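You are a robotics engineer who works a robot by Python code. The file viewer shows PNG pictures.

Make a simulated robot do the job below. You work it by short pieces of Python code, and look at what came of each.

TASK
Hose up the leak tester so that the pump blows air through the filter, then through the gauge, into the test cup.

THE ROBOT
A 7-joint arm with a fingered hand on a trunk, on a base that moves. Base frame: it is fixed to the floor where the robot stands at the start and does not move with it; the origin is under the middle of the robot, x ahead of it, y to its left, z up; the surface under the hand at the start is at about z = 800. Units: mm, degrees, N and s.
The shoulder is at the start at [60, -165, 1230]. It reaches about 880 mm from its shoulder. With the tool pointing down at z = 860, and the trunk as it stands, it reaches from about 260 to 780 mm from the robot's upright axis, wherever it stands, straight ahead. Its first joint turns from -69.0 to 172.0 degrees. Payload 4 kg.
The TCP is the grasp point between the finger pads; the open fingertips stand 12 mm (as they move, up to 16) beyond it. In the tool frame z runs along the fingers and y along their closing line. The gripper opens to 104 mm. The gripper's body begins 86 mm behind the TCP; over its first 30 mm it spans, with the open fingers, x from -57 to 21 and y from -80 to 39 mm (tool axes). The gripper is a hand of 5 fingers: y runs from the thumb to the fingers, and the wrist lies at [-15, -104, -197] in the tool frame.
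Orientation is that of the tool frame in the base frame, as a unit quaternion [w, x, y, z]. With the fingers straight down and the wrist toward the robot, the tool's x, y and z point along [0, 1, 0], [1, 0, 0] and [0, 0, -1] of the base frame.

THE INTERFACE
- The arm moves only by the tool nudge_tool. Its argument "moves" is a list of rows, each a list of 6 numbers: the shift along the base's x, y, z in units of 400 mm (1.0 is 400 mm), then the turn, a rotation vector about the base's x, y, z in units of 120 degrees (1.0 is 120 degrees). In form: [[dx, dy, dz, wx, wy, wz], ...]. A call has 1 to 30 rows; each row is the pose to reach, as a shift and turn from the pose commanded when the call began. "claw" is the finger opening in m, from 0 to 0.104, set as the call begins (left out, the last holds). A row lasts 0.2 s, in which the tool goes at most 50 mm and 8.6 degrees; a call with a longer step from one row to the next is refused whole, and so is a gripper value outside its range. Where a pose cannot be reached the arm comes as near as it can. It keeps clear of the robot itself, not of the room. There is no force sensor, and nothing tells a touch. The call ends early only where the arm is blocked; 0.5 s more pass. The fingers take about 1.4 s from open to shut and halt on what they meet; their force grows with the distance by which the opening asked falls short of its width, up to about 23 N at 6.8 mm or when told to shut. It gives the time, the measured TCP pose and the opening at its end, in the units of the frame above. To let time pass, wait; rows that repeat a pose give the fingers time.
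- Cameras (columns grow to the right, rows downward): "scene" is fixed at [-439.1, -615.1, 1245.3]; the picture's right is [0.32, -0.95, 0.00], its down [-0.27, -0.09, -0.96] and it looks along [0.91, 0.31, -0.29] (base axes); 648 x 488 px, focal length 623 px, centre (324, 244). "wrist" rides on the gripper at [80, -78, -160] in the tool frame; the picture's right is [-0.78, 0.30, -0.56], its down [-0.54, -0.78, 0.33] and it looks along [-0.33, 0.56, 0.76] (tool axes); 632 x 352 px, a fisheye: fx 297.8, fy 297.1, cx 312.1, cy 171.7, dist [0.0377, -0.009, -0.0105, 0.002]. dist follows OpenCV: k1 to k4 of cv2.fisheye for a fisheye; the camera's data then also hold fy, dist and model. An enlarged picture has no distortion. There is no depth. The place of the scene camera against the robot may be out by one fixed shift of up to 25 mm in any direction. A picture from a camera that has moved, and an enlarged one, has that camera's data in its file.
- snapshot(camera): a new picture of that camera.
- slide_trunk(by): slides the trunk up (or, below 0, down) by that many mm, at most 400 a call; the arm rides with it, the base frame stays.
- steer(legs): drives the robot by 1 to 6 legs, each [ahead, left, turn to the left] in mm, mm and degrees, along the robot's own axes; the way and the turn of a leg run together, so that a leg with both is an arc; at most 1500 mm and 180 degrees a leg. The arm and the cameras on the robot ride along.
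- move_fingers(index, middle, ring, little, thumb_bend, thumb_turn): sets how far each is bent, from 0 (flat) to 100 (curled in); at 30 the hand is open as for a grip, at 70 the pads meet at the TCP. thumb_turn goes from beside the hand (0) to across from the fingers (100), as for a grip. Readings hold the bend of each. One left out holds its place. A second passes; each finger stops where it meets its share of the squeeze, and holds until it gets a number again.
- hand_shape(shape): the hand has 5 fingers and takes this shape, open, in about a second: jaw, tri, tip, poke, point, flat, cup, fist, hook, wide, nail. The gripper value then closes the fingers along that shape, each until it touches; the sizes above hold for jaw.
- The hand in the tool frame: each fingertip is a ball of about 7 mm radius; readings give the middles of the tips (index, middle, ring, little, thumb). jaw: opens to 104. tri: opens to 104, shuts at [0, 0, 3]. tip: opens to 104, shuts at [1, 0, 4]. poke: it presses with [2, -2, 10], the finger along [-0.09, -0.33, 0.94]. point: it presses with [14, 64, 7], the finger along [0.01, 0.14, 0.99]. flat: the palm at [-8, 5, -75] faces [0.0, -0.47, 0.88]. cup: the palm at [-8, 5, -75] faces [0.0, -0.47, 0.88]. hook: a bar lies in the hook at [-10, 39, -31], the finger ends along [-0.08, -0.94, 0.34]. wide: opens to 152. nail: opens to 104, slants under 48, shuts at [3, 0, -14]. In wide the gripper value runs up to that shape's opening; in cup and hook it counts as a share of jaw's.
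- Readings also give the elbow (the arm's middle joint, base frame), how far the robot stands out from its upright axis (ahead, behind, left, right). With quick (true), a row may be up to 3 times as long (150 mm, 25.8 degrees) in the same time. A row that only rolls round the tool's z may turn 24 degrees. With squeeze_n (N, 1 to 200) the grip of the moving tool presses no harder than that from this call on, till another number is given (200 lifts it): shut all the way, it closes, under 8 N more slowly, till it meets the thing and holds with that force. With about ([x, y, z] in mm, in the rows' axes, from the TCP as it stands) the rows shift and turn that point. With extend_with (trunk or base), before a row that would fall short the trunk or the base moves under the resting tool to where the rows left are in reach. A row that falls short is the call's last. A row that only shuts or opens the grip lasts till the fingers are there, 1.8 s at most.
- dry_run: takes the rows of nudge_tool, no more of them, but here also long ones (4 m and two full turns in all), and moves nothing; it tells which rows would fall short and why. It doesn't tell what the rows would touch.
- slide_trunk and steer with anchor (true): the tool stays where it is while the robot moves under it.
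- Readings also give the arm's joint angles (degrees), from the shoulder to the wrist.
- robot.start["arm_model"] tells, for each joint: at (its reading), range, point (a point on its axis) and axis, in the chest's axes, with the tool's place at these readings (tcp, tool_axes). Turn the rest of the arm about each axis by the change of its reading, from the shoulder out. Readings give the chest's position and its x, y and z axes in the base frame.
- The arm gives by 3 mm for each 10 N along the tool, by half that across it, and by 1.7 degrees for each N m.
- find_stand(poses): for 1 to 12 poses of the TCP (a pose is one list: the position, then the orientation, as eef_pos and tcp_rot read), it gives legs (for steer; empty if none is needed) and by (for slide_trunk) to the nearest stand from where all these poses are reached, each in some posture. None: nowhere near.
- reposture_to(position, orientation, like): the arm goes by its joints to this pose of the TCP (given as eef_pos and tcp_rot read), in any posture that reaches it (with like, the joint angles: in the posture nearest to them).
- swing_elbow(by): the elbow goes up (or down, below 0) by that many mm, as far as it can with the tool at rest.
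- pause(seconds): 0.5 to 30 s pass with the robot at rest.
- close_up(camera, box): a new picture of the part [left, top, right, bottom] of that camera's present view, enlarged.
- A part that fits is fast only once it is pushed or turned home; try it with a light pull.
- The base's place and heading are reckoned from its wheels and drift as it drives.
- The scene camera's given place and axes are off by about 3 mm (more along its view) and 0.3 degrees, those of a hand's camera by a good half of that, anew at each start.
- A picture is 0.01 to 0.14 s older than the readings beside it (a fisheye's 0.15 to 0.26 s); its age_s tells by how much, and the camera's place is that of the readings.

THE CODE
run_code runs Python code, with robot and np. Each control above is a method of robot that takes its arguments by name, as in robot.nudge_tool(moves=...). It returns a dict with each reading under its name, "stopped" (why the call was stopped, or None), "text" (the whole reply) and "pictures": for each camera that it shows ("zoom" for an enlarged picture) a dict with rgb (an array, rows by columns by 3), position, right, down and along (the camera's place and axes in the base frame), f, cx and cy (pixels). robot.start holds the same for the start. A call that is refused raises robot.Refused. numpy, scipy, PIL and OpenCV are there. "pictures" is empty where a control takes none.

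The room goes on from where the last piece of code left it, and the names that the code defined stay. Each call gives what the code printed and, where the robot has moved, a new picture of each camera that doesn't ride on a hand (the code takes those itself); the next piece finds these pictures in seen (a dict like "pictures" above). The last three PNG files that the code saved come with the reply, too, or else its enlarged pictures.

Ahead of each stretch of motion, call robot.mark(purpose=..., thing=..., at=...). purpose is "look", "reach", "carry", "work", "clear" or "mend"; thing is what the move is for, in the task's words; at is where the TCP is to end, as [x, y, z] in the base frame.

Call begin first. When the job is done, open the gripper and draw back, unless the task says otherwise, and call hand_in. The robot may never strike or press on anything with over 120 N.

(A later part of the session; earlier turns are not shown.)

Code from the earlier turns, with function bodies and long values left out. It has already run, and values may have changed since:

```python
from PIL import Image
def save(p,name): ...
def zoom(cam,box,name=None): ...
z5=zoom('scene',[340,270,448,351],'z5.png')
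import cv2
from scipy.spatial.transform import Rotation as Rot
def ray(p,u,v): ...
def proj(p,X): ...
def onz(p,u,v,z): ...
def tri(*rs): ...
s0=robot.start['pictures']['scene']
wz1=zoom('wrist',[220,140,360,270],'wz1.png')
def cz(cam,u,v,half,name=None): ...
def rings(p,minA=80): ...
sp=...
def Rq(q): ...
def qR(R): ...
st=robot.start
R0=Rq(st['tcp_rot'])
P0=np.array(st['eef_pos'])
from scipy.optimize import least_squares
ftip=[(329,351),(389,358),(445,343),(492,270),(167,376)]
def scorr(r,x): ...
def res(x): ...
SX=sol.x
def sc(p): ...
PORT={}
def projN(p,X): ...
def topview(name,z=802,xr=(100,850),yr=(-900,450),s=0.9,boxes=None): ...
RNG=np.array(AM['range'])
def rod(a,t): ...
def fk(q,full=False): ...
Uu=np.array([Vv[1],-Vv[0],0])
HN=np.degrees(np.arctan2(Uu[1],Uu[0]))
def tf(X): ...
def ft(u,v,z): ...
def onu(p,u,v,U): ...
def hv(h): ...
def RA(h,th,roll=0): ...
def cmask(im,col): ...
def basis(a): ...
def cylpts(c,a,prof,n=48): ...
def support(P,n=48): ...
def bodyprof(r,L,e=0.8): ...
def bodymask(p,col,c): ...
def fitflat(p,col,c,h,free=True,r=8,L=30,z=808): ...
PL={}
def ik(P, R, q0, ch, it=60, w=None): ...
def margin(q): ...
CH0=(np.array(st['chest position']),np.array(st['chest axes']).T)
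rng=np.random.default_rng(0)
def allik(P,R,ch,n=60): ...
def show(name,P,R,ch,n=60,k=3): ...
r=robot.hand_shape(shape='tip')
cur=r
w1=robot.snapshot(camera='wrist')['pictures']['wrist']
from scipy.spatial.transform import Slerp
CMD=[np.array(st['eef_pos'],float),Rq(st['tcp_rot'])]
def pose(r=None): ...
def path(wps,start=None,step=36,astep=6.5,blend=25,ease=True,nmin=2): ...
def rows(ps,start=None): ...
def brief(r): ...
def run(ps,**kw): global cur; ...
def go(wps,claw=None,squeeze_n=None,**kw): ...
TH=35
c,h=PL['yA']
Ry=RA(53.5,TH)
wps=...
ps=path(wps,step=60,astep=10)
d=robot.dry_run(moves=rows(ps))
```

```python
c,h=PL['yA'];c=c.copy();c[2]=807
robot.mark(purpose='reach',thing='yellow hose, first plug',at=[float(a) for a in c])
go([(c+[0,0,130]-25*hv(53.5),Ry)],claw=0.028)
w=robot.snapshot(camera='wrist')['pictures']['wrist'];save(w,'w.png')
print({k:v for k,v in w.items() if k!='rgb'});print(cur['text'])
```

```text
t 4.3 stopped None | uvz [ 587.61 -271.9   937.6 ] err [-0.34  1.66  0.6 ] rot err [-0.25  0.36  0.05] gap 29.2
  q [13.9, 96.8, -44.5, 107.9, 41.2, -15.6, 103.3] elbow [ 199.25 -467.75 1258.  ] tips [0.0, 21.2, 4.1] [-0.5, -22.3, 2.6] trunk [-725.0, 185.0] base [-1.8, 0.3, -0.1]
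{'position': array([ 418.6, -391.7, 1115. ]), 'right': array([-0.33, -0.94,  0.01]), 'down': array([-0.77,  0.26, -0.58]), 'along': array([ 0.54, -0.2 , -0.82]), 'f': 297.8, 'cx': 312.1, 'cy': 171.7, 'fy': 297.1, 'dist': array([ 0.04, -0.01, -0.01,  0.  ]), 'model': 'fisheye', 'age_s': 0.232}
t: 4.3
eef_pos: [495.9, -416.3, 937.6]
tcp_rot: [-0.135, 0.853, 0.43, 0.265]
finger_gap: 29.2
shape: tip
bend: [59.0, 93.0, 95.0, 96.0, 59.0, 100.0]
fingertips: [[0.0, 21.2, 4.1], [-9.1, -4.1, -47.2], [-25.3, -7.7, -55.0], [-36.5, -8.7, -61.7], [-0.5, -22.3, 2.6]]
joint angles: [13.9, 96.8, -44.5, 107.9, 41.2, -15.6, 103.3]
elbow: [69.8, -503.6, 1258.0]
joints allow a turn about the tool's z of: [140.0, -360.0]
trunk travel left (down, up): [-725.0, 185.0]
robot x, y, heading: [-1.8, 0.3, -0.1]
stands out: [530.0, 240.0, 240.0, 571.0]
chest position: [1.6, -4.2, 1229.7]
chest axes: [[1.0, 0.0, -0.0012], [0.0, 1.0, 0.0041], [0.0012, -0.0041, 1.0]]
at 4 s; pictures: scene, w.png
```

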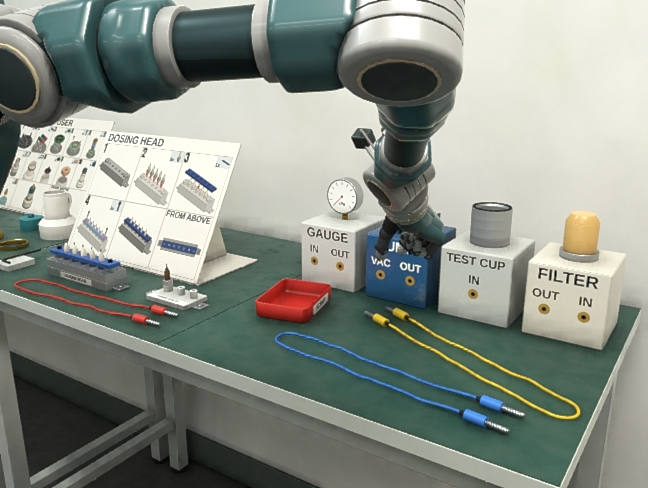

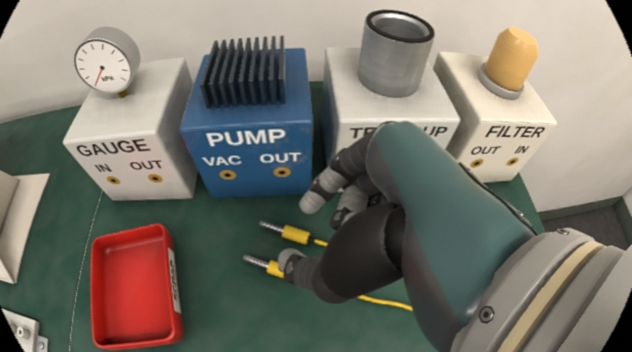

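```python
import os
def camR(p): 
    M=np.array([p['right'],p['down'],p['along']],float).T;U_,_,V_=np.linalg.svd(M);return U_@V_
def wzoom(X,half=53,name=None,base=None):
    uv=proj(base or w,X)
    u=float(np.clip(uv[0],half,632-half));v=float(np.clip(uv[1],half,352-half))
    return zoom('wrist',[u-half,v-half,u+half,v+half],name)
def ringpts(p,X,tol=60):
    im=cv2.GaussianBlur(p['rgb'],(0,0),0.8).astype(float)
    uv=proj(p,X)
    es=rings(p)
    if not es: return None
    e=min(es,key=lambda e:np.hypot(*(np.array(e[0])-uv)))
    if np.hypot(*(np.array(e[0])-uv))>tol: return None
    from scipy.ndimage import map_coordinates
    yel=(im[...,0]+im[...,1])/2-im[...,2]
    c=np.array(e[0]);a,b=e[1][0]/2,e[1][1]/2;ph=np.radians(e[2]);M=np.array([[np.cos(ph),-np.sin(ph)],[np.sin(ph),np.cos(ph)]])
    pts=[]
    for t in np.linspace(0,2*np.pi,36,endpoint=False):
        q=c+M@[a*np.cos(t),b*np.sin(t)];n=M@[np.cos(t)/a,np.sin(t)/b];n/=np.linalg.norm(n)
        s=np.linspace(-3.5,3.5,29);v=map_coordinates(yel,[q[1]+s*n[1],q[0]+s*n[0]],order=1)
        hi,lo=v[:3].mean(),v[-3:].mean()
        if hi-lo<15: continue
        f=np.clip((v-lo)/(hi-lo),0,1);pts.append(q+n*(-3.5+7*f.mean()))
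    return np.array(pts)+0.5 if len(pts)>20 else None
OBS=[];VIEWS=[]
def addview(pics,kind,tag):
    # pics: list of (port, picture)
    p0=pics[0][1];vi=len(VIEWS);VIEWS.append(dict(kind=kind,tag=tag,pos=np.array(p0['position'],float),R=camR(p0)))
    for k,p in pics:
        P=ringpts(sc(p) if kind=='scene' else p,PORT[k])
        if P is None: print('no ring',k);continue
        D=np.c_[(P[:,0]-p['cx'])/p['f'],(P[:,1]-p['cy'])/p['f'],np.ones(len(P))]
        OBS.append((vi,k,D));print(tag,k,'obs-pred px',P.mean(0)-proj(sc(p) if kind=='scene' else p,PORT[k]),'f',p['f'])
    return vi
addview([(k,wz1) for k in('gIN','gOUT','pVAC')],'wrist','start')
addview([(k,wzoom(PORT[k])) for k in('gIN','gOUT','pVAC','pOUT','fOUT','fIN')],'wrist','aboveY')
addview([(k,cz('scene',*sp[k],54)) for k in sp],'scene','scene')
zy=wzoom(PL['yA'][0],60,'zy.png')
```

```text
start gIN obs-pred px [0.16 2.2 ] f 1271.0
start gOUT obs-pred px [-0.35  2.07] f 1271.0
start pVAC obs-pred px [-0.95  2.39] f 1271.0
aboveY gIN obs-pred px [-16.15  -1.04] f 1092.4
aboveY gOUT obs-pred px [-18.02  -1.26] f 1322.1
aboveY pVAC obs-pred px [-18.98  -0.74] f 1618.5
aboveY pOUT obs-pred px [-18.25  -0.61] f 1716.7
aboveY fOUT obs-pred px [-9.42  0.18] f 1255.2
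aboveY fIN obs-pred px [-7.07  0.31] f 1058.0
scene gIN obs-pred px [0.56 0.61] f 3733.0
scene gOUT obs-pred px [0.56 0.59] f 3733.0
scene pVAC obs-pred px [0.56 0.55] f 3733.0
scene pOUT obs-pred px [0.59 0.57] f 3733.0
scene cIN obs-pred px [0.56 0.52] f 3733.0
scene fOUT obs-pred px [0.57 0.5 ] f 3733.0
scene fIN obs-pred px [0.56 0.48] f 3733.0
at 4 s; pictures: zy.png
```

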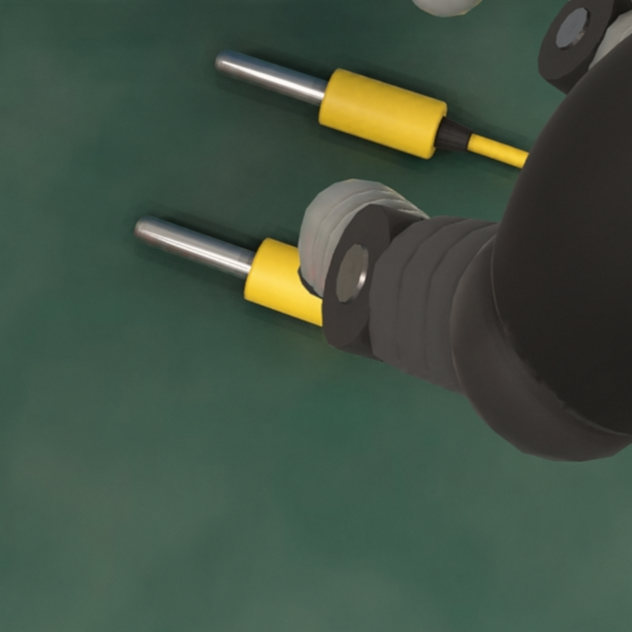

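```python
PV={'gIN':0,'gOUT':-60,'pVAC':-148,'pOUT':-208,'cIN':-326,'fOUT':-444,'fIN':-504}
BA=dict()
def unpack(x):
    return dict(he=x[0:6],sc=x[6:12],u=x[12],v=x[13],z=x[14],hd=x[15],r=x[16],pitch=x[17],per=x[18:].reshape(-1,6))
def campose(V,B,per=None):
    if V['kind']=='wrist':
        pos=V['pos']+V['R']@B['he'][:3];R=V['R']@Rot.from_rotvec(np.radians(B['he'][3:])).as_matrix()
    else:
        pos=V['pos']+B['sc'][:3];R=Rot.from_rotvec(np.radians(B['sc'][3:])).as_matrix()@V['R']
    if per is not None:
        pos=pos+per[:3];R=Rot.from_rotvec(np.radians(per[3:])).as_matrix()@R
    return pos,R
def portpos(k,B):
    n=hv(B['hd']);l=np.array([-n[1],n[0],0])
    idx={'gIN':(0,30),'gOUT':(0,-30),'pVAC':(1,30),'pOUT':(1,-30),'cIN':(2,0),'fOUT':(3,30),'fIN':(3,-30)}[k]
    return ft(B['u'],B['v'],B['z'])+l*(-(idx[0]-1.5)*B['pitch']+idx[1])
def bares(x,sp_=0.5,sr_=0.08):
    B=unpack(x);o=[];n=hv(B['hd'])
    cams=[campose(V,B,B['per'][i]) for i,V in enumerate(VIEWS)]
    for vi,k,D in OBS:
        pos,R=cams[vi];d=D@R.T;C=portpos(k,B)
        t=((C-pos)@n)/(d@n);X=pos+d*t[:,None];rv=X-C;rr=np.linalg.norm(rv,axis=1)
        # distance measured across the ray
        e=rv/rr[:,None];tang=np.cross(n,e);m=np.cross(tang,d);m/=np.linalg.norm(m,axis=1)[:,None]
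        sig=np.linalg.norm(C-pos)*(0.0009 if VIEWS[vi]['kind']=='wrist' else 0.0003)
        o+=list((rr-B['r'])*np.abs((m*e).sum(1))/sig)
    o+=list(B['he'][:3]/1.8)+list(B['he'][3:]/0.2)+list(B['sc'][:3]/14)+list(B['sc'][3:]/0.25)
    for i,V in enumerate(VIEWS):
        s=(sp_,sr_) if V['kind']=='wrist' else (0.01,0.002)
        o+=list(B['per'][i][:3]/s[0])+list(B['per'][i][3:]/s[1])
    for t,uv in zip(st['fingertips'],ftip):
        a=scorr(ray(ZH0,*uv),B['sc']);X=P0+R0.apply(t);o+=list(np.cross(X-a[0],a[1])/3.0)
    return np.array(o)
ZH0={k:v for k,v in cz('scene',270,75,54).items()}
def runba(verbose=True):
    global BA
    x0=np.r_[np.zeros(6),SX,693,-300,850.5,HN,9,148,np.zeros(6*len(VIEWS))]
    s=least_squares(bares,x0,x_scale='jac');BA=unpack(s.x)
    cov=np.linalg.inv(s.jac.T@s.jac);sd=unpack(np.sqrt(np.diag(cov)))
    if verbose:
        for k in BA:
            if k!='per': print(k,np.round(BA[k],2),'+-',np.round(sd[k],2))
        for V,p in zip(VIEWS,BA['per']): print('  ',V['tag'],p)
        print('rms',np.sqrt(np.mean(s.fun**2)))
    return s
s=runba()
for k in PV: print(k,tf(portpos(k,BA)))
```

```text
he [ 1.62 -1.92  1.3   0.12  0.05 -0.06] +- [1.07 1.24 1.26 0.13 0.1  0.13]
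sc [-3.13 -0.16 -6.92  0.08  0.11 -0.25] +- [2.1  2.85 3.2  0.06 0.19 0.16]
u 695.38 +- 1.4
v -299.3 +- 1.1
z 851.58 +- 1.07
hd -15.2 +- 0.15
r 8.95 +- 0.02
pitch 148.11 +- 0.12
   start [-0.19  0.35  0.28  0.02  0.02  0.05]
   aboveY [ 0.2  -0.39 -0.42 -0.03  0.01 -0.05]
   scene [-0.  0.  0.  0. -0. -0.]
rms 0.22478792535816197
gIN [695.47 -47.14 851.58]
gOUT [ 695.44 -107.14  851.58]
pVAC [ 695.41 -195.25  851.58]
pOUT [ 695.39 -255.25  851.58]
cIN [ 695.35 -373.36  851.58]
fOUT [ 695.31 -491.47  851.58]
fIN [ 695.29 -551.47  851.58]
at 4 s; pictures: 049_zoom.png
```

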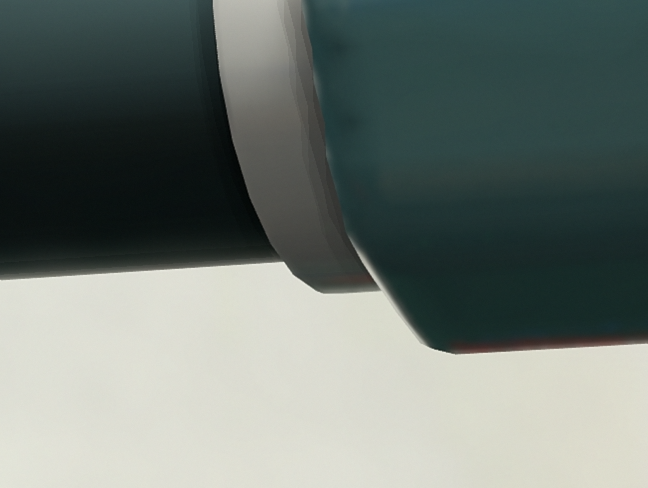

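```python
def wc(p):
    q=dict(p);V=dict(kind='wrist',pos=np.array(p['position'],float),R=camR(p));pos,R=campose(V,BA)
    q['position']=pos;q['right'],q['down'],q['along']=R.T;q['cx']=p['cx']-0.5;q['cy']=p['cy']-0.5;return q
def sc(p):
    q=dict(p);V=dict(kind='scene',pos=np.array(p['position'],float),R=camR(p));pos,R=campose(V,BA)
    q['position']=pos;q['right'],q['down'],q['along']=R.T;q['cx']=p['cx']-0.5;q['cy']=p['cy']-0.5;return q
def setports():
    global PORT
    PORT={k:portpos(k,BA) for k in PV}
setports()
zyc=wc(zy);z5c=sc(z5)
PB=bodymask(zyc,'yellow',PL['yB'][0]);PB2=bodymask(z5c,'yellow',PL['yB'][0])
def f(x):
    M=cylpts(x[:3],hv(x[3]),bodyprof(x[4],x[5],x[6]))
    return np.r_[support(projN(zyc,M))-support(PB)-0.5,(support(projN(z5c,M))-support(PB2)-0.5)]
s=least_squares(f,np.r_[PL['yB'][0],53.5,7,29,0.8],diff_step=1e-5,loss='soft_l1');print(s.x,np.std(s.fun[:48]),np.std(s.fun[48:]))
print('tipB',tri(ray(zyc,216,61),ray(z5c,268,220)))
print('tipA',tri(ray(zyc,136,227),ray(z5c,151,252)))
zb=wzoom(s.x[:3]+hv(53.5)*12,40,'zb.png')
zf=wzoom(pose()[0],53);zfc=wc(zf);im=zf['rgb'].copy()
P,R=pose()
for t in (cur['fingertips'][0],cur['fingertips'][4]):
    X=P+R.apply(t)
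    for cam,col in((zf,(255,0,0)),(zfc,(0,255,0))):
        uv=proj(cam,X);cv2.circle(im,tuple(int(round(a)) for a in uv),int(7.5*zf['f']/((X-cam['position'])@cam['along'])),col,1)
Image.fromarray(im).save('zf.png')
```

```text
[ 548.02 -424.54  808.93   52.59    7.05   28.77    0.86] 0.5244457270980859 1.1188198943439307
tipB (array([ 574.61, -389.83,  808.5 ]), [np.float64(0.4197552456753109), np.float64(0.41975524567526934)])
tipA (array([ 539.72, -362.96,  808.75]), [np.float64(0.43237527071083776), np.float64(0.43237527071103865)])
at 4 s; pictures: zb.png, zf.png
```

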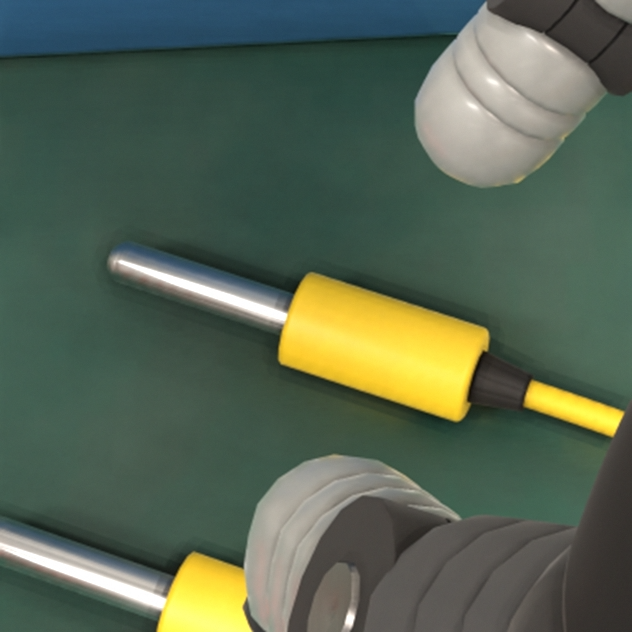

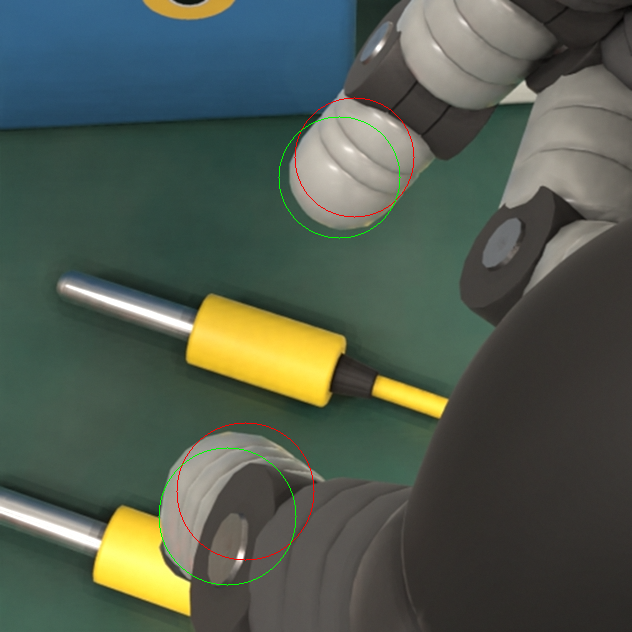

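```python
tipA=np.array([539.7,-363.0,808.6]);hA=52.8
cA=tipA-43.7*hv(hA)
def grasp_pose(c,h,th=35,back=1.5,zt=809.3):
    R=RA(h,th);g=np.array([c[0],c[1],zt])-back*hv(h)
    return g-R.apply([0,-0.5,3.4]),R
Pg,Rg=grasp_pose(cA,hA)
err=pose()[0]-CMD[0];print(Pg,err)
Pc=Pg-err*0.8
go([(Pc+[0,0,40],Rg),(Pc,Rg)],step=26)
def look(name=None):
    global w
    w=robot.snapshot(camera='wrist')['pictures']['wrist']
    if name: save(w,name)
    return w
look()
print(pose()[0]-Pg)
zg1=wzoom(cA+15*hv(hA),60,'zg1.png')
u,v=proj(sc(s0),cA);zs=cz('scene',u,v-8,54,'zs.png')
```

```text
[ 511.59 -400.86  812.09] [0.1  1.69 0.6 ]
t 6.1 stopped None | uvz [ 596.87 -255.61  812.2 ] err [-2.12 -1.39  0.59] rot err [-0.42  0.11  0.01] gap 29.3
  q [9.9, 77.3, -45.1, 95.3, 18.0, -16.3, 112.5] elbow [ 214.86 -453.87 1143.8 ] tips [0.0, 21.2, 4.1] [-0.5, -22.3, 2.6] trunk [-725.0, 185.0] base [-1.8, 0.3, -0.1]
[-2.49 -2.14  0.11]
at 6 s; pictures: scene, zg1.png, zs.png
```

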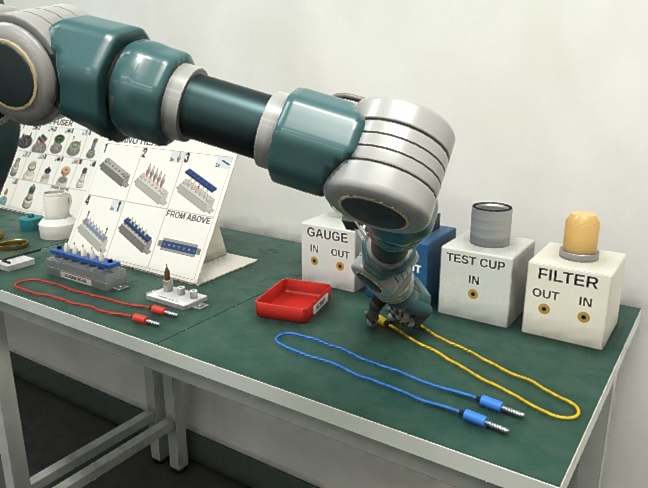

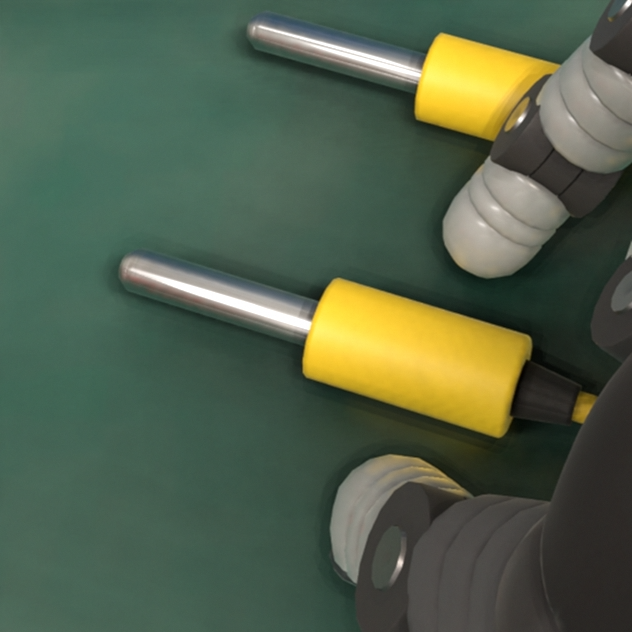

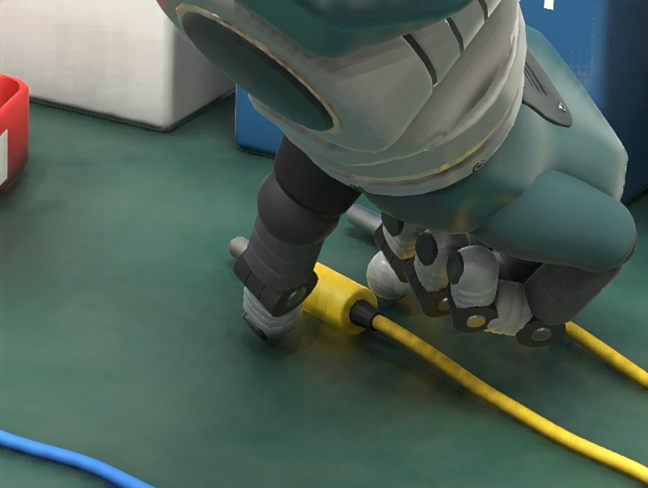

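```python
from scipy.ndimage import map_coordinates
addview([(k,wzoom(PORT[k])) for k in('gIN','gOUT','pVAC','pOUT')],'wrist','atYA')
s=runba();setports()
RB,LB,RP,LP=7.0,28.0,3.0,30.0
def silh(cam,c,a):
    # silhouette points and normals: pin sides, tip, body sides
    o=cam['position'];v=c-o;n=np.cross(a,v);n/=np.linalg.norm(n)
    m=np.cross(n,a);m*=-np.sign(m@v);dist=abs(m@v)
    out=[]
    for nm,r,ss in (('pin',RP,np.linspace(LB/2+5,LB/2+LP-3.5,12)),('body',RB,np.linspace(-LB/2+3,LB/2-2,12))):
        sn=r/dist;cs=np.sqrt(1-sn*sn)
        for sg in(1,-1):
            for s_ in ss:
                X=c+a*s_+r*(sg*n*cs+m*sn);out.append((nm,sg,s_,X,X+sg*n))
    return out
def drawplug(p,cam,c,a,name,extra=None,k=1):
    im=p['rgb'].copy()
    if k!=1: im=cv2.resize(im,None,fx=k,fy=k,interpolation=cv2.INTER_CUBIC)
    for prof in (bodyprof(RB,LB),[(LB/2,RP),(LB/2+LP-1.5,RP),(LB/2+LP,RP-1.5)]):
        uv=(projN(cam,cylpts(c,a,prof))+0.5)*k-0.5;hull=cv2.convexHull((uv*16).astype(np.int32))
        cv2.polylines(im,[hull],True,(255,0,255),1,cv2.LINE_AA,4)
    for X in extra or []:
        uv=(projN(cam,X)+0.5)*k-0.5;cv2.polylines(im,[(uv*16).astype(np.int32)],True,(0,255,255),1,cv2.LINE_AA,4)
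    Image.fromarray(im).save(name)
def edges(p,cam,c,a,rng_=6,use=None):
    lab=cv2.cvtColor(cv2.GaussianBlur(p['rgb'],(0,0),0.9),cv2.COLOR_RGB2LAB).astype(float)*[0.6,1.6,1.6]
    E=[]
    for i,(nm,sg,s_,X,Xn) in enumerate(silh(cam,c,a)):
        if use and not use(nm,sg,s_): continue
        q=proj(cam,X);t=proj(cam,X+a)-q;t/=np.linalg.norm(t);n=np.array([-t[1],t[0]]);n*=np.sign(n@(proj(cam,Xn)-q))
        s=np.arange(-rng_,rng_+0.01,0.25)
        prof=np.mean([np.stack([map_coordinates(lab[...,j],[q[1]+s*n[1]+o*t[1],q[0]+s*n[0]+o*t[0]],order=1,mode='nearest') for j in range(3)],1) for o in(-3,-1.5,0,1.5,3)],0)
        g=np.linalg.norm(np.gradient(prof,axis=0),axis=1)*4;j=int(np.argmax(g))
        if g[j]>2 and 0<j<len(s)-1: E.append((i,q+s[j]*n,n,g[j]))
    return E
def fitplug(views,c,a,tips=(),prior=None,rngs=(9,5,3),use=None,verbose=True):
    # views: list of (picture, camera); tips: list of (camera, uv) of the pin end's outline on its axis
    for rg in rngs:
        Es=[edges(p,cam,c,a,rg,use) for p,cam in views];e1,e2=basis(a)
        def un(x):
            aa=a+e1*x[3]/50+e2*x[4]/50;return c+x[:3],aa/np.linalg.norm(aa)
        def f(x,parts=False):
            cc,aa=un(x);o=[]
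            for (p,cam),E in zip(views,Es):
                S=silh(cam,cc,aa);o+=[(proj(cam,S[i][3])-q)@n/0.7 for i,q,n,g in E]
            for cam,uv in tips:
                q=proj(cam,cc);t=proj(cam,cc+aa*40)-q;t/=np.linalg.norm(t)
                uvs=projN(cam,cylpts(cc,aa,[(LB/2+LP-1.5,RP),(LB/2+LP,RP-1.5)]))
                o.append(((uvs@t).max()-np.array(uv)@t)/0.5)
            if prior: o+=list(prior(cc,aa))
            o+=list(x/50)
            return np.array(o)
        s=least_squares(f,np.zeros(5),loss='soft_l1');c,a=un(s.x)
    if verbose: print('fit n',len(s.fun),'med',np.median(np.abs(s.fun)),'rms',np.sqrt(np.mean(s.fun**2)))
    return c,a
def ang(a): return np.array([np.degrees(np.arctan2(a[1],a[0])),np.degrees(np.arcsin(a[2]))])
cam=wc(zg1)
t0=onz(cam,119,269,808.3);b0=onz(cam,415,358,808.3);a0=(t0-b0)/np.linalg.norm(t0-b0)
c1,a1=fitplug([(zg1,cam)],t0-44*a0,a0,tips=[(cam,(119,269))],prior=lambda c,a:[(c[2]-808.3)/0.5,a[2]/0.005])
print(c1,ang(a1));P,R=pose();print('plug centre in tool',R.inv().apply(c1-P),'pinch',P+R.apply([0,-0.5,3.4]),'along',(P+R.apply([0,-0.5,3.4])-c1)@a1)
drawplug(zg1,cam,c1,a1,'o.png',k=1.5)
```

```text
atYA gIN obs-pred px [-7.75 10.09] f 705.5
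atYA gOUT obs-pred px [-10.14  14.77] f 989.9
atYA pVAC obs-pred px [-13.51  22.51] f 1455.3
atYA pOUT obs-pred px [-14.56  25.22] f 1577.0
he [ 1.45 -2.42  1.14  0.1   0.02 -0.09] +- [1.04 1.12 1.25 0.11 0.1  0.13]
sc [-3.04  0.08 -5.79  0.1   0.19 -0.25] +- [2.   2.83 3.16 0.06 0.18 0.16]
u 695.51 +- 1.3
v -298.93 +- 1.03
z 850.95 +- 1.03
hd -15.2 +- 0.15
r 8.98 +- 0.02
pitch 148.2 +- 0.1
   start [-0.16  0.35  0.2   0.04  0.02  0.04]
   aboveY [ 0.27 -0.24 -1.05 -0.01  0.06 -0.08]
   scene [-0.  0.  0.  0. -0. -0.]
   atYA [-0.08 -0.17  0.72 -0.03 -0.05  0.04]
rms 0.2575291737343123
fit n 56 med 0.36821918268732123 rms 1.1717209859848396
[ 512.43 -398.02  808.29] [52.48  0.07]
plug centre in tool [ 2.71 -0.37  6.61] pinch [ 509.88 -401.16  809.4 ] along -4.049420219338094
at 6 s; pictures: o.png
```

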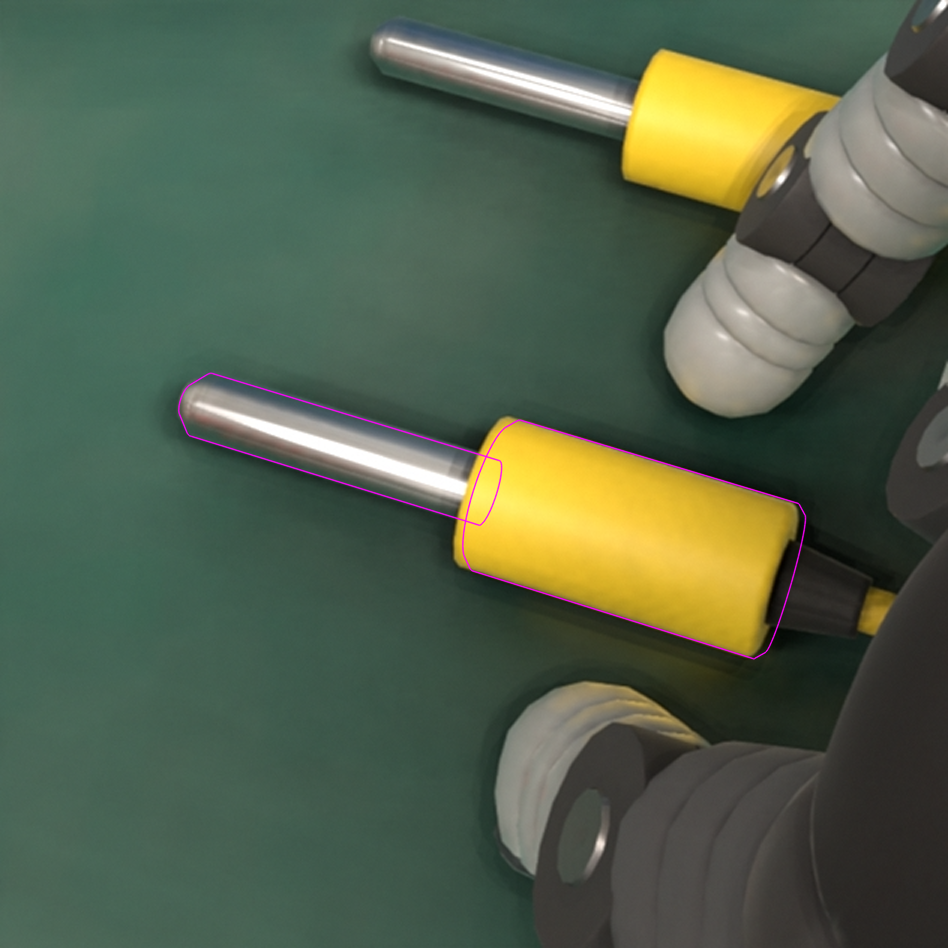

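```python
LB,LP=28.2,29.1
run([(CMD[0].copy(),CMD[1])],claw=0.0)
look();print(cur['bend'])
zg2=wzoom(c1+15*a1,53,'zg2.png')
zs=cz('scene',u,v-8,54,'zs.png')
```

```text
t 7.2 stopped None | uvz [ 597.2 -254.9  813. ] err [-1.79 -0.68  1.39] rot err [-0.22  0.2   0.07] gap 6.0
  q [10.1, 77.3, -45.3, 95.3, 18.2, -16.3, 112.4] elbow [ 214.86 -453.87 1143.8 ] tips [1.0, 10.6, 5.2] [1.2, -14.4, 4.1] trunk [-725.0, 185.0] base [-1.8, 0.3, -0.1]
[65.0, 93.0, 95.0, 96.0, 67.0, 100.0]
at 7 s; pictures: scene, zg2.png, zs.png
```

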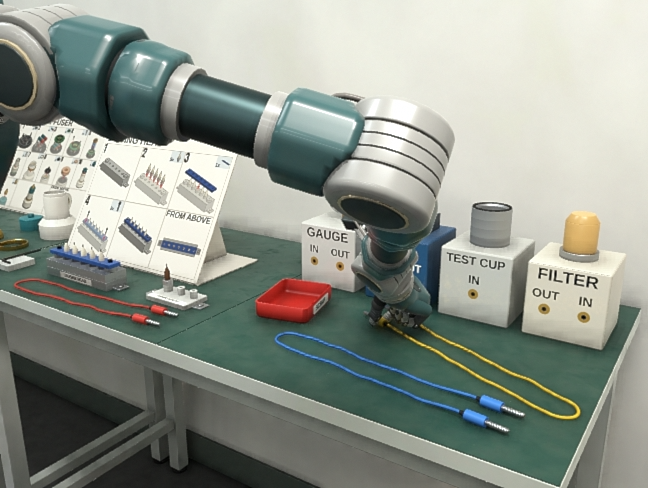

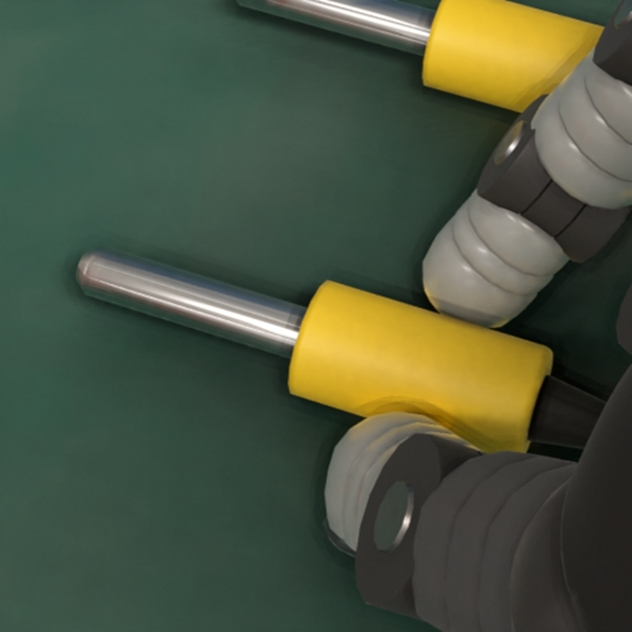

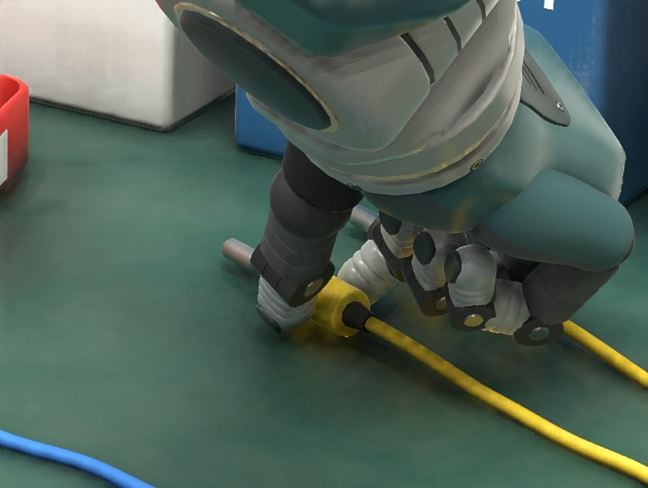

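```python
cam=wc(zg2)
t0=onz(cam,77,270,808.5);b0=onz(cam,420,365,808.5);a0=(t0-b0)/np.linalg.norm(t0-b0)
pinonly=lambda nm,sg,s_: nm=='pin' or s_>5
c2,a2=fitplug([(zg2,cam)],t0-43.2*a0,a0,tips=[(cam,(77,270))],prior=lambda c,a:[(c[2]-808.5)/0.5,a[2]/0.005],use=pinonly)
P,R=pose();print(c2,ang(a2),'tool',R.inv().apply(c2-P),R.inv().apply(a2))
HC,HA=R.inv().apply(c2-P),R.inv().apply(a2)
robot.mark(purpose='carry',thing='yellow hose, first plug to gauge IN',at=[float(a) for a in PORT['gIN']-20*Uu])
go([(CMD[0]+[0,0,60]+8*hv(hA),CMD[1])],step=22)
look('w.png');P,R=pose()
c=P+R.apply(HC);a=R.apply(HA)
zw=wzoom(c+15*a,53);drawplug(zw,wc(zw),c,a,'o1.png')
u,v=proj(sc(s0),c+15*a);zs=cz('scene',u,v,54);drawplug(zs,sc(zs),c,a,'o2.png',k=1.5)
```

```text
fit n 37 med 0.5982236595228494 rms 1.4003993405849982
[ 511.87 -396.31  808.51] [52.65  0.03] tool [ 2.57 -1.86  7.24] [0.82 0.   0.57]
t 8.7 stopped None | uvz [ 599.53 -244.01  871.8 ] err [-2.46  2.79  0.19] rot err [-0.47  0.2   0.02] gap 9.6
  q [15.4, 83.7, -46.4, 102.8, 28.4, -20.8, 107.5] elbow [ 212.33 -459.84 1181.6 ] tips [1.0, 9.8, 4.0] [1.1, -11.2, 2.8] trunk [-725.0, 185.0] base [-1.8, 0.3, -0.1]
at 9 s; pictures: scene, w.png, o1.png, o2.png
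```

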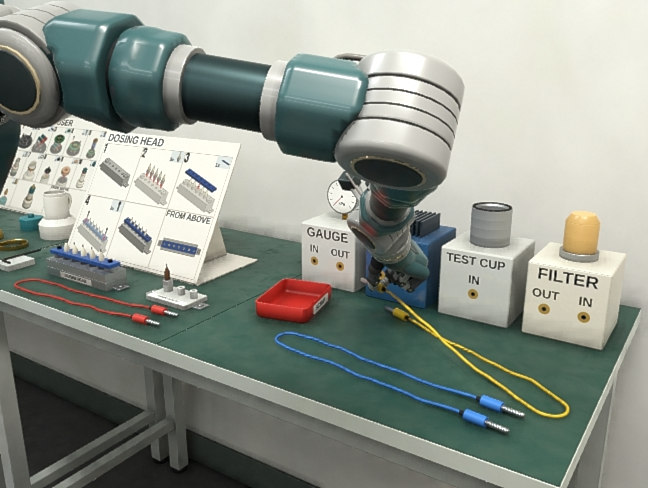

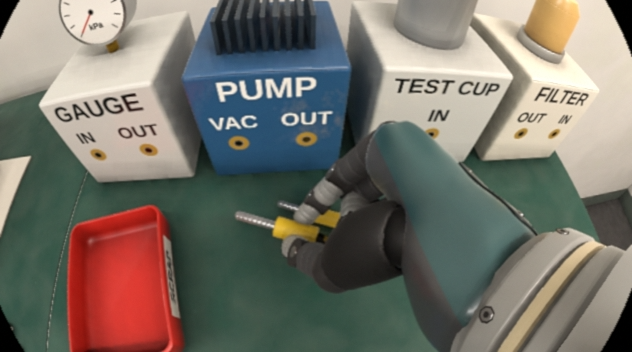

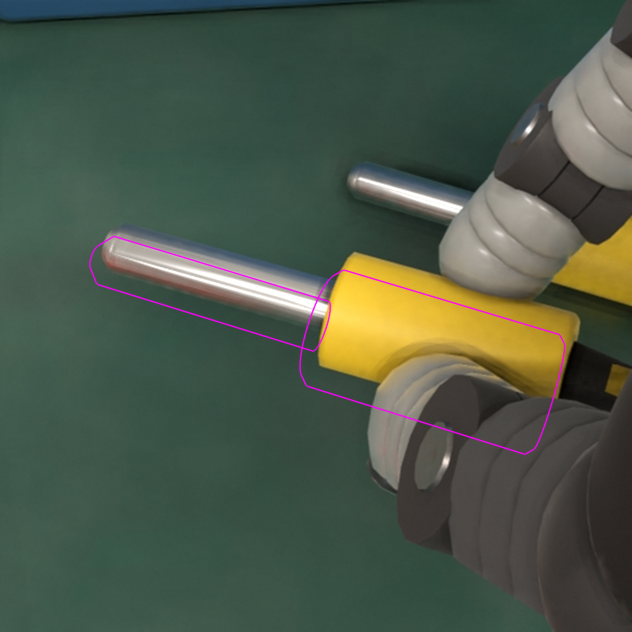

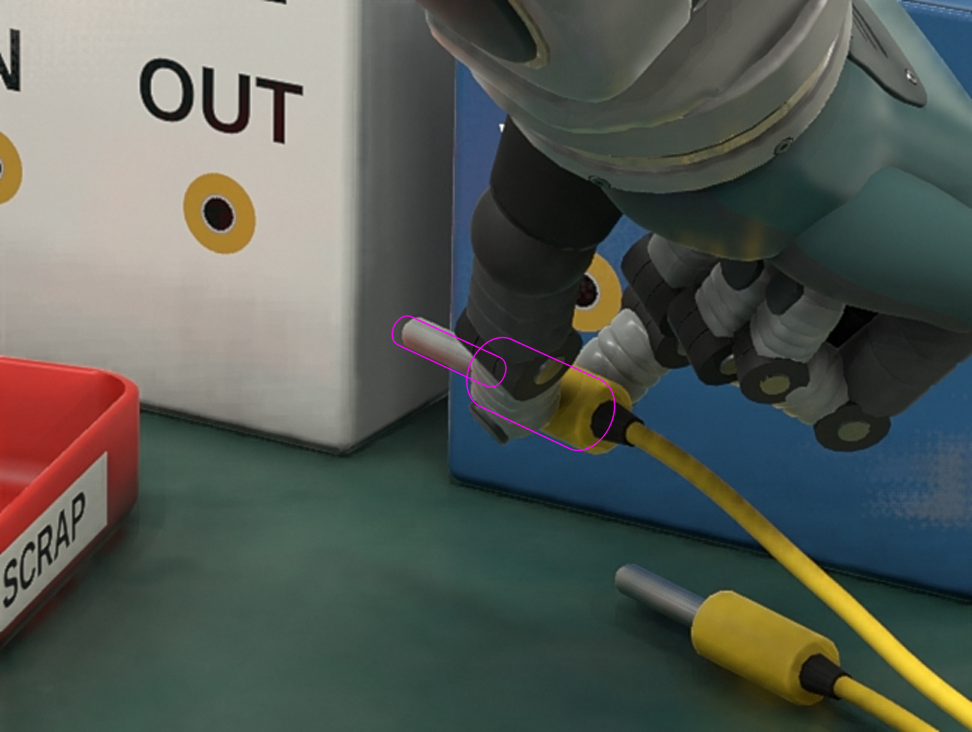

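```python
addview([(k,wzoom(PORT[k])) for k in('gIN','gOUT','pVAC','pOUT','fOUT','fIN')],'wrist','liftYA')
s=runba();setports()
cw,cs=wc(zw),sc(zs)
tp,e=tri(ray(cw,101,247),ray(cs,402/1.5,329/1.5));print(tp,e)
c0=tp-43*a
def fitplug2(views,c,a,tips=(),prior=None,rngs=(9,5,3),verbose=True):
    # views: (picture, camera, use)
    for rg in rngs:
        Es=[edges(p,cam,c,a,rg if cam['f']<3000 else max(2.5,rg/2),use) for p,cam,use in views];e1,e2=basis(a)
        def un(x):
            aa=a+e1*x[3]/50+e2*x[4]/50;return c+x[:3],aa/np.linalg.norm(aa)
        def f(x):
            cc,aa=un(x);o=[]
            for (p,cam,use),E in zip(views,Es):
                S=silh(cam,cc,aa);o+=[(proj(cam,S[i][3])-q)@n/0.7 for i,q,n,g in E]
            for cam,uv in tips:
                q=proj(cam,cc);t=proj(cam,cc+aa*40)-q;t/=np.linalg.norm(t)
                uvs=projN(cam,cylpts(cc,aa,[(LB/2+LP-1.5,RP),(LB/2+LP,RP-1.5)]))
                o.append(((uvs@t).max()-np.array(uv)@t)/0.5)
            if prior: o+=list(prior(cc,aa))
            o+=list(x/50)
            return np.array(o)
        s=least_squares(f,np.zeros(5),loss='soft_l1');c,a=un(s.x)
    if verbose: print('fit n',len(s.fun),'med',np.median(np.abs(s.fun)),'rms',np.sqrt(np.mean(s.fun**2)))
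    return c,a
uw=lambda nm,sg,s_: nm=='pin' or s_>7
us=lambda nm,sg,s_: (nm=='pin' and s_>26)
c3,a3=fitplug2([(zw,cw,uw),(zs,cs,us)],c0,a,tips=[(cw,(101,247))])
print(c3,ang(a3),'tool',R.inv().apply(c3-P),R.inv().apply(a3))
drawplug(zw,cw,c3,a3,'o1.png',k=1.5);drawplug(zs,cs,c3,a3,'o2.png',k=2)
```

```text
liftYA gIN obs-pred px [-18.74   3.42] f 996.2
liftYA gOUT obs-pred px [-20.73   4.27] f 1271.0
liftYA pVAC obs-pred px [-21.02   5.8 ] f 1626.0
liftYA pOUT obs-pred px [-18.94   6.07] f 1714.6
liftYA fOUT obs-pred px [-5.93  3.91] f 962.3
liftYA fIN obs-pred px [-4.17  3.33] f 765.4
he [ 1.83 -2.53  1.32  0.1   0.04 -0.08] +- [1.01 1.08 1.24 0.1  0.09 0.13]
sc [-2.76 -0.09 -5.92  0.09  0.17 -0.25] +- [1.94 2.82 3.15 0.06 0.18 0.15]
u 696.01 +- 1.26
v -298.99 +- 0.99
z 851.26 +- 1.02
hd -15.2 +- 0.15
r 8.99 +- 0.01
pitch 148.2 +- 0.08
   start [-0.13  0.42  0.24  0.04  0.01  0.06]
   aboveY [ 0.49 -0.01 -0.76 -0.01  0.03 -0.06]
   scene [-0.  0.  0.  0. -0. -0.]
   atYA [ 0.23  0.07  1.02 -0.03 -0.08  0.06]
   liftYA [-0.59 -0.5  -0.65  0.    0.09 -0.06]
rms 0.2660847200442074
[ 544.16 -353.11  867.18] [np.float64(0.38393475019579076), np.float64(0.38393475019570744)]
fit n 32 med 0.3611479242766985 rms 0.5921685322138368
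[ 518.07 -389.01  866.44] [55.05  2.21] tool [0.93 0.57 7.15] [ 0.84 -0.04  0.53]
at 9 s; pictures: o1.png, o2.png
```

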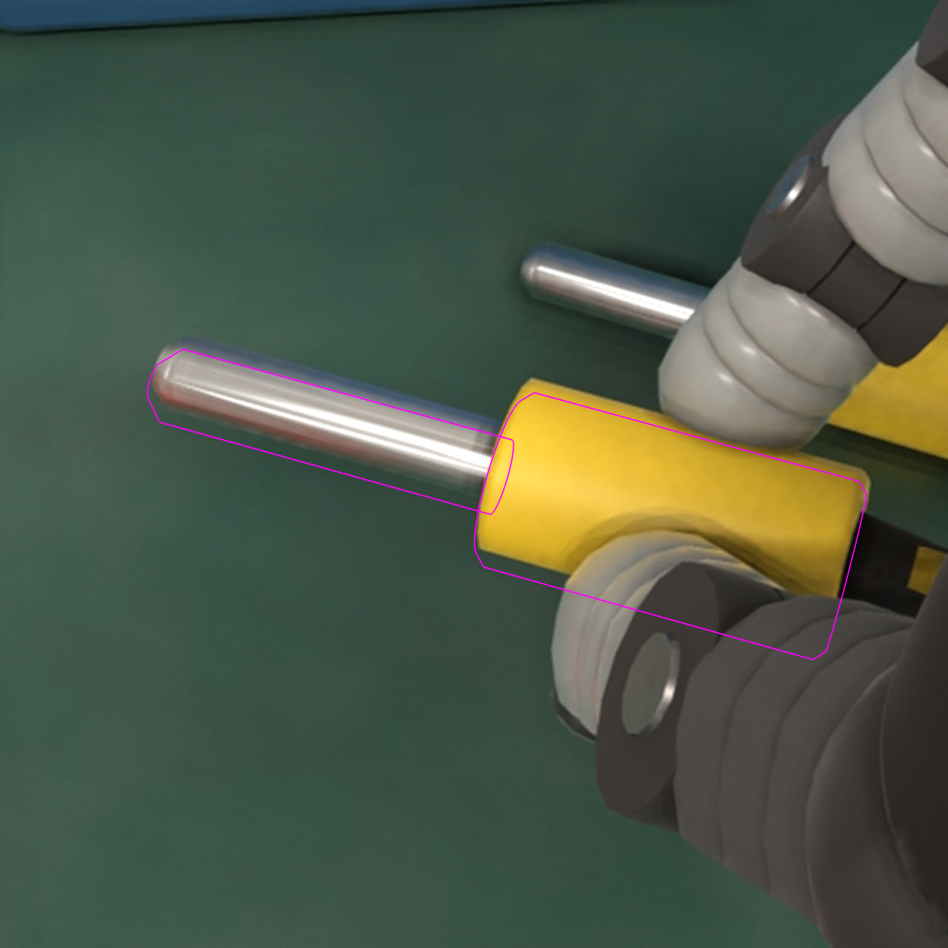

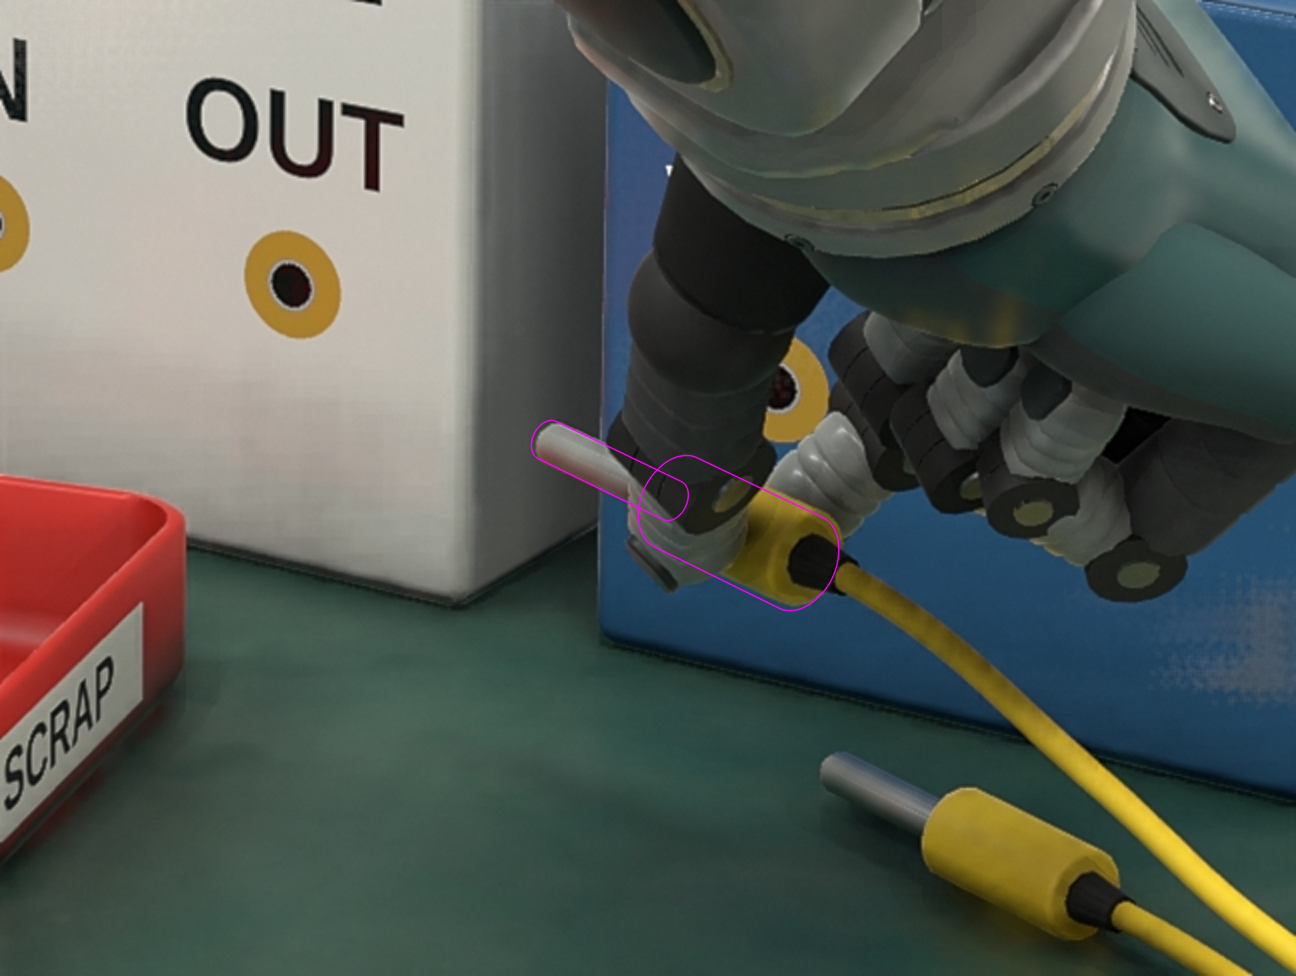

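```python
def wcv(p,vi):
    q=dict(p);pos,Rm=campose(VIEWS[vi],BA,BA['per'][vi])
    q['position']=pos;q['right'],q['down'],q['along']=Rm.T;q['cx']=p['cx']-0.5;q['cy']=p['cy']-0.5;return q
def labim(p): return cv2.cvtColor(cv2.GaussianBlur(p['rgb'],(0,0),0.8).astype(np.float32)/255,cv2.COLOR_RGB2LAB)*np.float32([0.6,1.3,1.3])
def outin(lab,q,n,t,rg,thr=7,spread=(-3,-1.5,0,1.5,3)):
    s=np.arange(rg+4,-rg-0.01,-0.25)
    prof=np.mean([np.stack([map_coordinates(lab[...,j],[q[1]+s*n[1]+o*t[1],q[0]+s*n[0]+o*t[0]],order=1,mode='nearest') for j in range(3)],1) for o in spread],0)
    bg=prof[:12].mean(0);d=np.linalg.norm(prof-bg,axis=1)
    if d[:12].max()>thr*0.5: return None
    j=np.nonzero(d>thr)[0]
    if len(j)==0: return None
    j=j[0];top=d[j:j+14].max();lv=max(thr,0.5*top);j2=j+np.nonzero(d[j:j+14]>=lv)[0][0]
    return q+s[j2]*n
def pinedges(p,cam,c,a,rg,smin=0):
    lab=labim(p);E=[]
    for i,(nm,sg,s_,X,Xn) in enumerate(silh(cam,c,a)):
        if nm!='pin' or s_<smin: continue
        q=proj(cam,X);t=proj(cam,X+a)-q;t/=np.linalg.norm(t);n=np.array([-t[1],t[0]]);n*=np.sign(n@(proj(cam,Xn)-q))
        e=outin(lab,q,n,t,rg)
        if e is not None:E.append((i,e,n))
    q=proj(cam,c+a*(LB/2+LP));t=q-proj(cam,c);t/=np.linalg.norm(t)
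    uvs=projN(cam,cylpts(c,a,[(LB/2+LP-1.5,RP),(LB/2+LP,RP-1.5)]));q=q+t*((uvs@t).max()-q@t)
    tip=outin(lab,q,t,np.array([-t[1],t[0]]),rg,spread=(-1.5,0,1.5))
    return E,tip,t
def fit3(c,a,wv=None,sv=None,col='yellow',prior=None,rgs=(12,6,4),smin=26,stip=None,wtip=None,usepin=True):
    if wv: Pm=bodymask(wv[0],col,c);Sb=support(Pm)+0.3
    for it,rg in enumerate(rgs):
        e1,e2=basis(a)
        if wv: Ew,tw,tdw=pinedges(*wv,c,a,rg)
        if wtip is not None: tw=np.array(wtip,float)
        if sv: Es,ts,tds=pinedges(*sv,c,a,max(3,rg/2.5),smin)
        def un(x):
            aa=a+e1*x[3]/50+e2*x[4]/50;return c+x[:3],aa/np.linalg.norm(aa)
        def f(x,parts=False):
            cc,aa=un(x);o={}
            tipm=cylpts(cc,aa,[(LB/2+LP-1.5,RP),(LB/2+LP,RP-1.5)])
            if wv:
                cam=wv[1];o['body']=(support(projN(cam,cylpts(cc,aa,bodyprof(RB,LB))))-Sb)/0.8
                S=silh(cam,cc,aa)
                if usepin: o['pin']=np.array([((proj(cam,S[i][3])-q)@n+x[5])/1.0 for i,q,n in Ew])
                if tw is not None: o['tip']=np.array([((projN(cam,tipm)@tdw).max()-tw@tdw)/0.7])
            if sv:
                cam=sv[1];S=silh(cam,cc,aa)
                o['spin']=np.array([((proj(cam,S[i][3])-q)@n+x[6])/0.7 for i,q,n in Es])
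                if stip is not None: o['stip']=(proj(cam,cc+aa*(LB/2+LP-1))-stip)/0.7
            if prior:o['prior']=np.array(prior(cc,aa))
            o['reg']=np.r_[x[:5]/50,x[5:]/1.5]
            return o if parts else np.concatenate(list(o.values()))
        s=least_squares(f,np.zeros(7),loss='soft_l1');s=least_squares(f,s.x,loss='cauchy',f_scale=1.5);parts=f(s.x,True);c,a=un(s.x)
    print({k:(len(v),round(float(np.median(np.abs(v))),2)) for k,v in parts.items() if len(v)},'bias',s.x[5:])
    return c,a
vi=len(VIEWS)-1;cw=wcv(zw,vi)
for kw in (dict(),dict(sv=(zs,cs))):
    c4,a4=fit3(c3,a,wv=(zw,cw),**kw)
    print(c4,ang(a4),'tip',c4+a4*43.2,'tool',R.inv().apply(c4-P),R.inv().apply(a4))
drawplug(zw,cw,c4,a4,'o1.png',k=1.5);drawplug(zs,cs,c4,a4,'o2.png',k=2)
```

```text
{'body': (48, 0.88), 'pin': (24, 0.33), 'tip': (1, 0.73), 'reg': (7, 0.0)} bias [-0.42  0.  ]
[ 517.81 -390.    866.66] [54.17  1.13] tip [ 543.1  -354.98  867.51] tool [0.28 0.96 6.43] [ 0.83 -0.02  0.55]
{'body': (48, 0.92), 'pin': (24, 0.34), 'tip': (1, 0.3), 'spin': (14, 0.37), 'reg': (7, 0.0)} bias [-0.39  0.43]
[ 517.85 -390.01  866.59] [54.13  1.01] tip [ 543.16 -355.    867.35] tool [0.25 0.99 6.5 ] [ 0.83 -0.02  0.55]
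at 9 s; pictures: o1.png, o2.png
```

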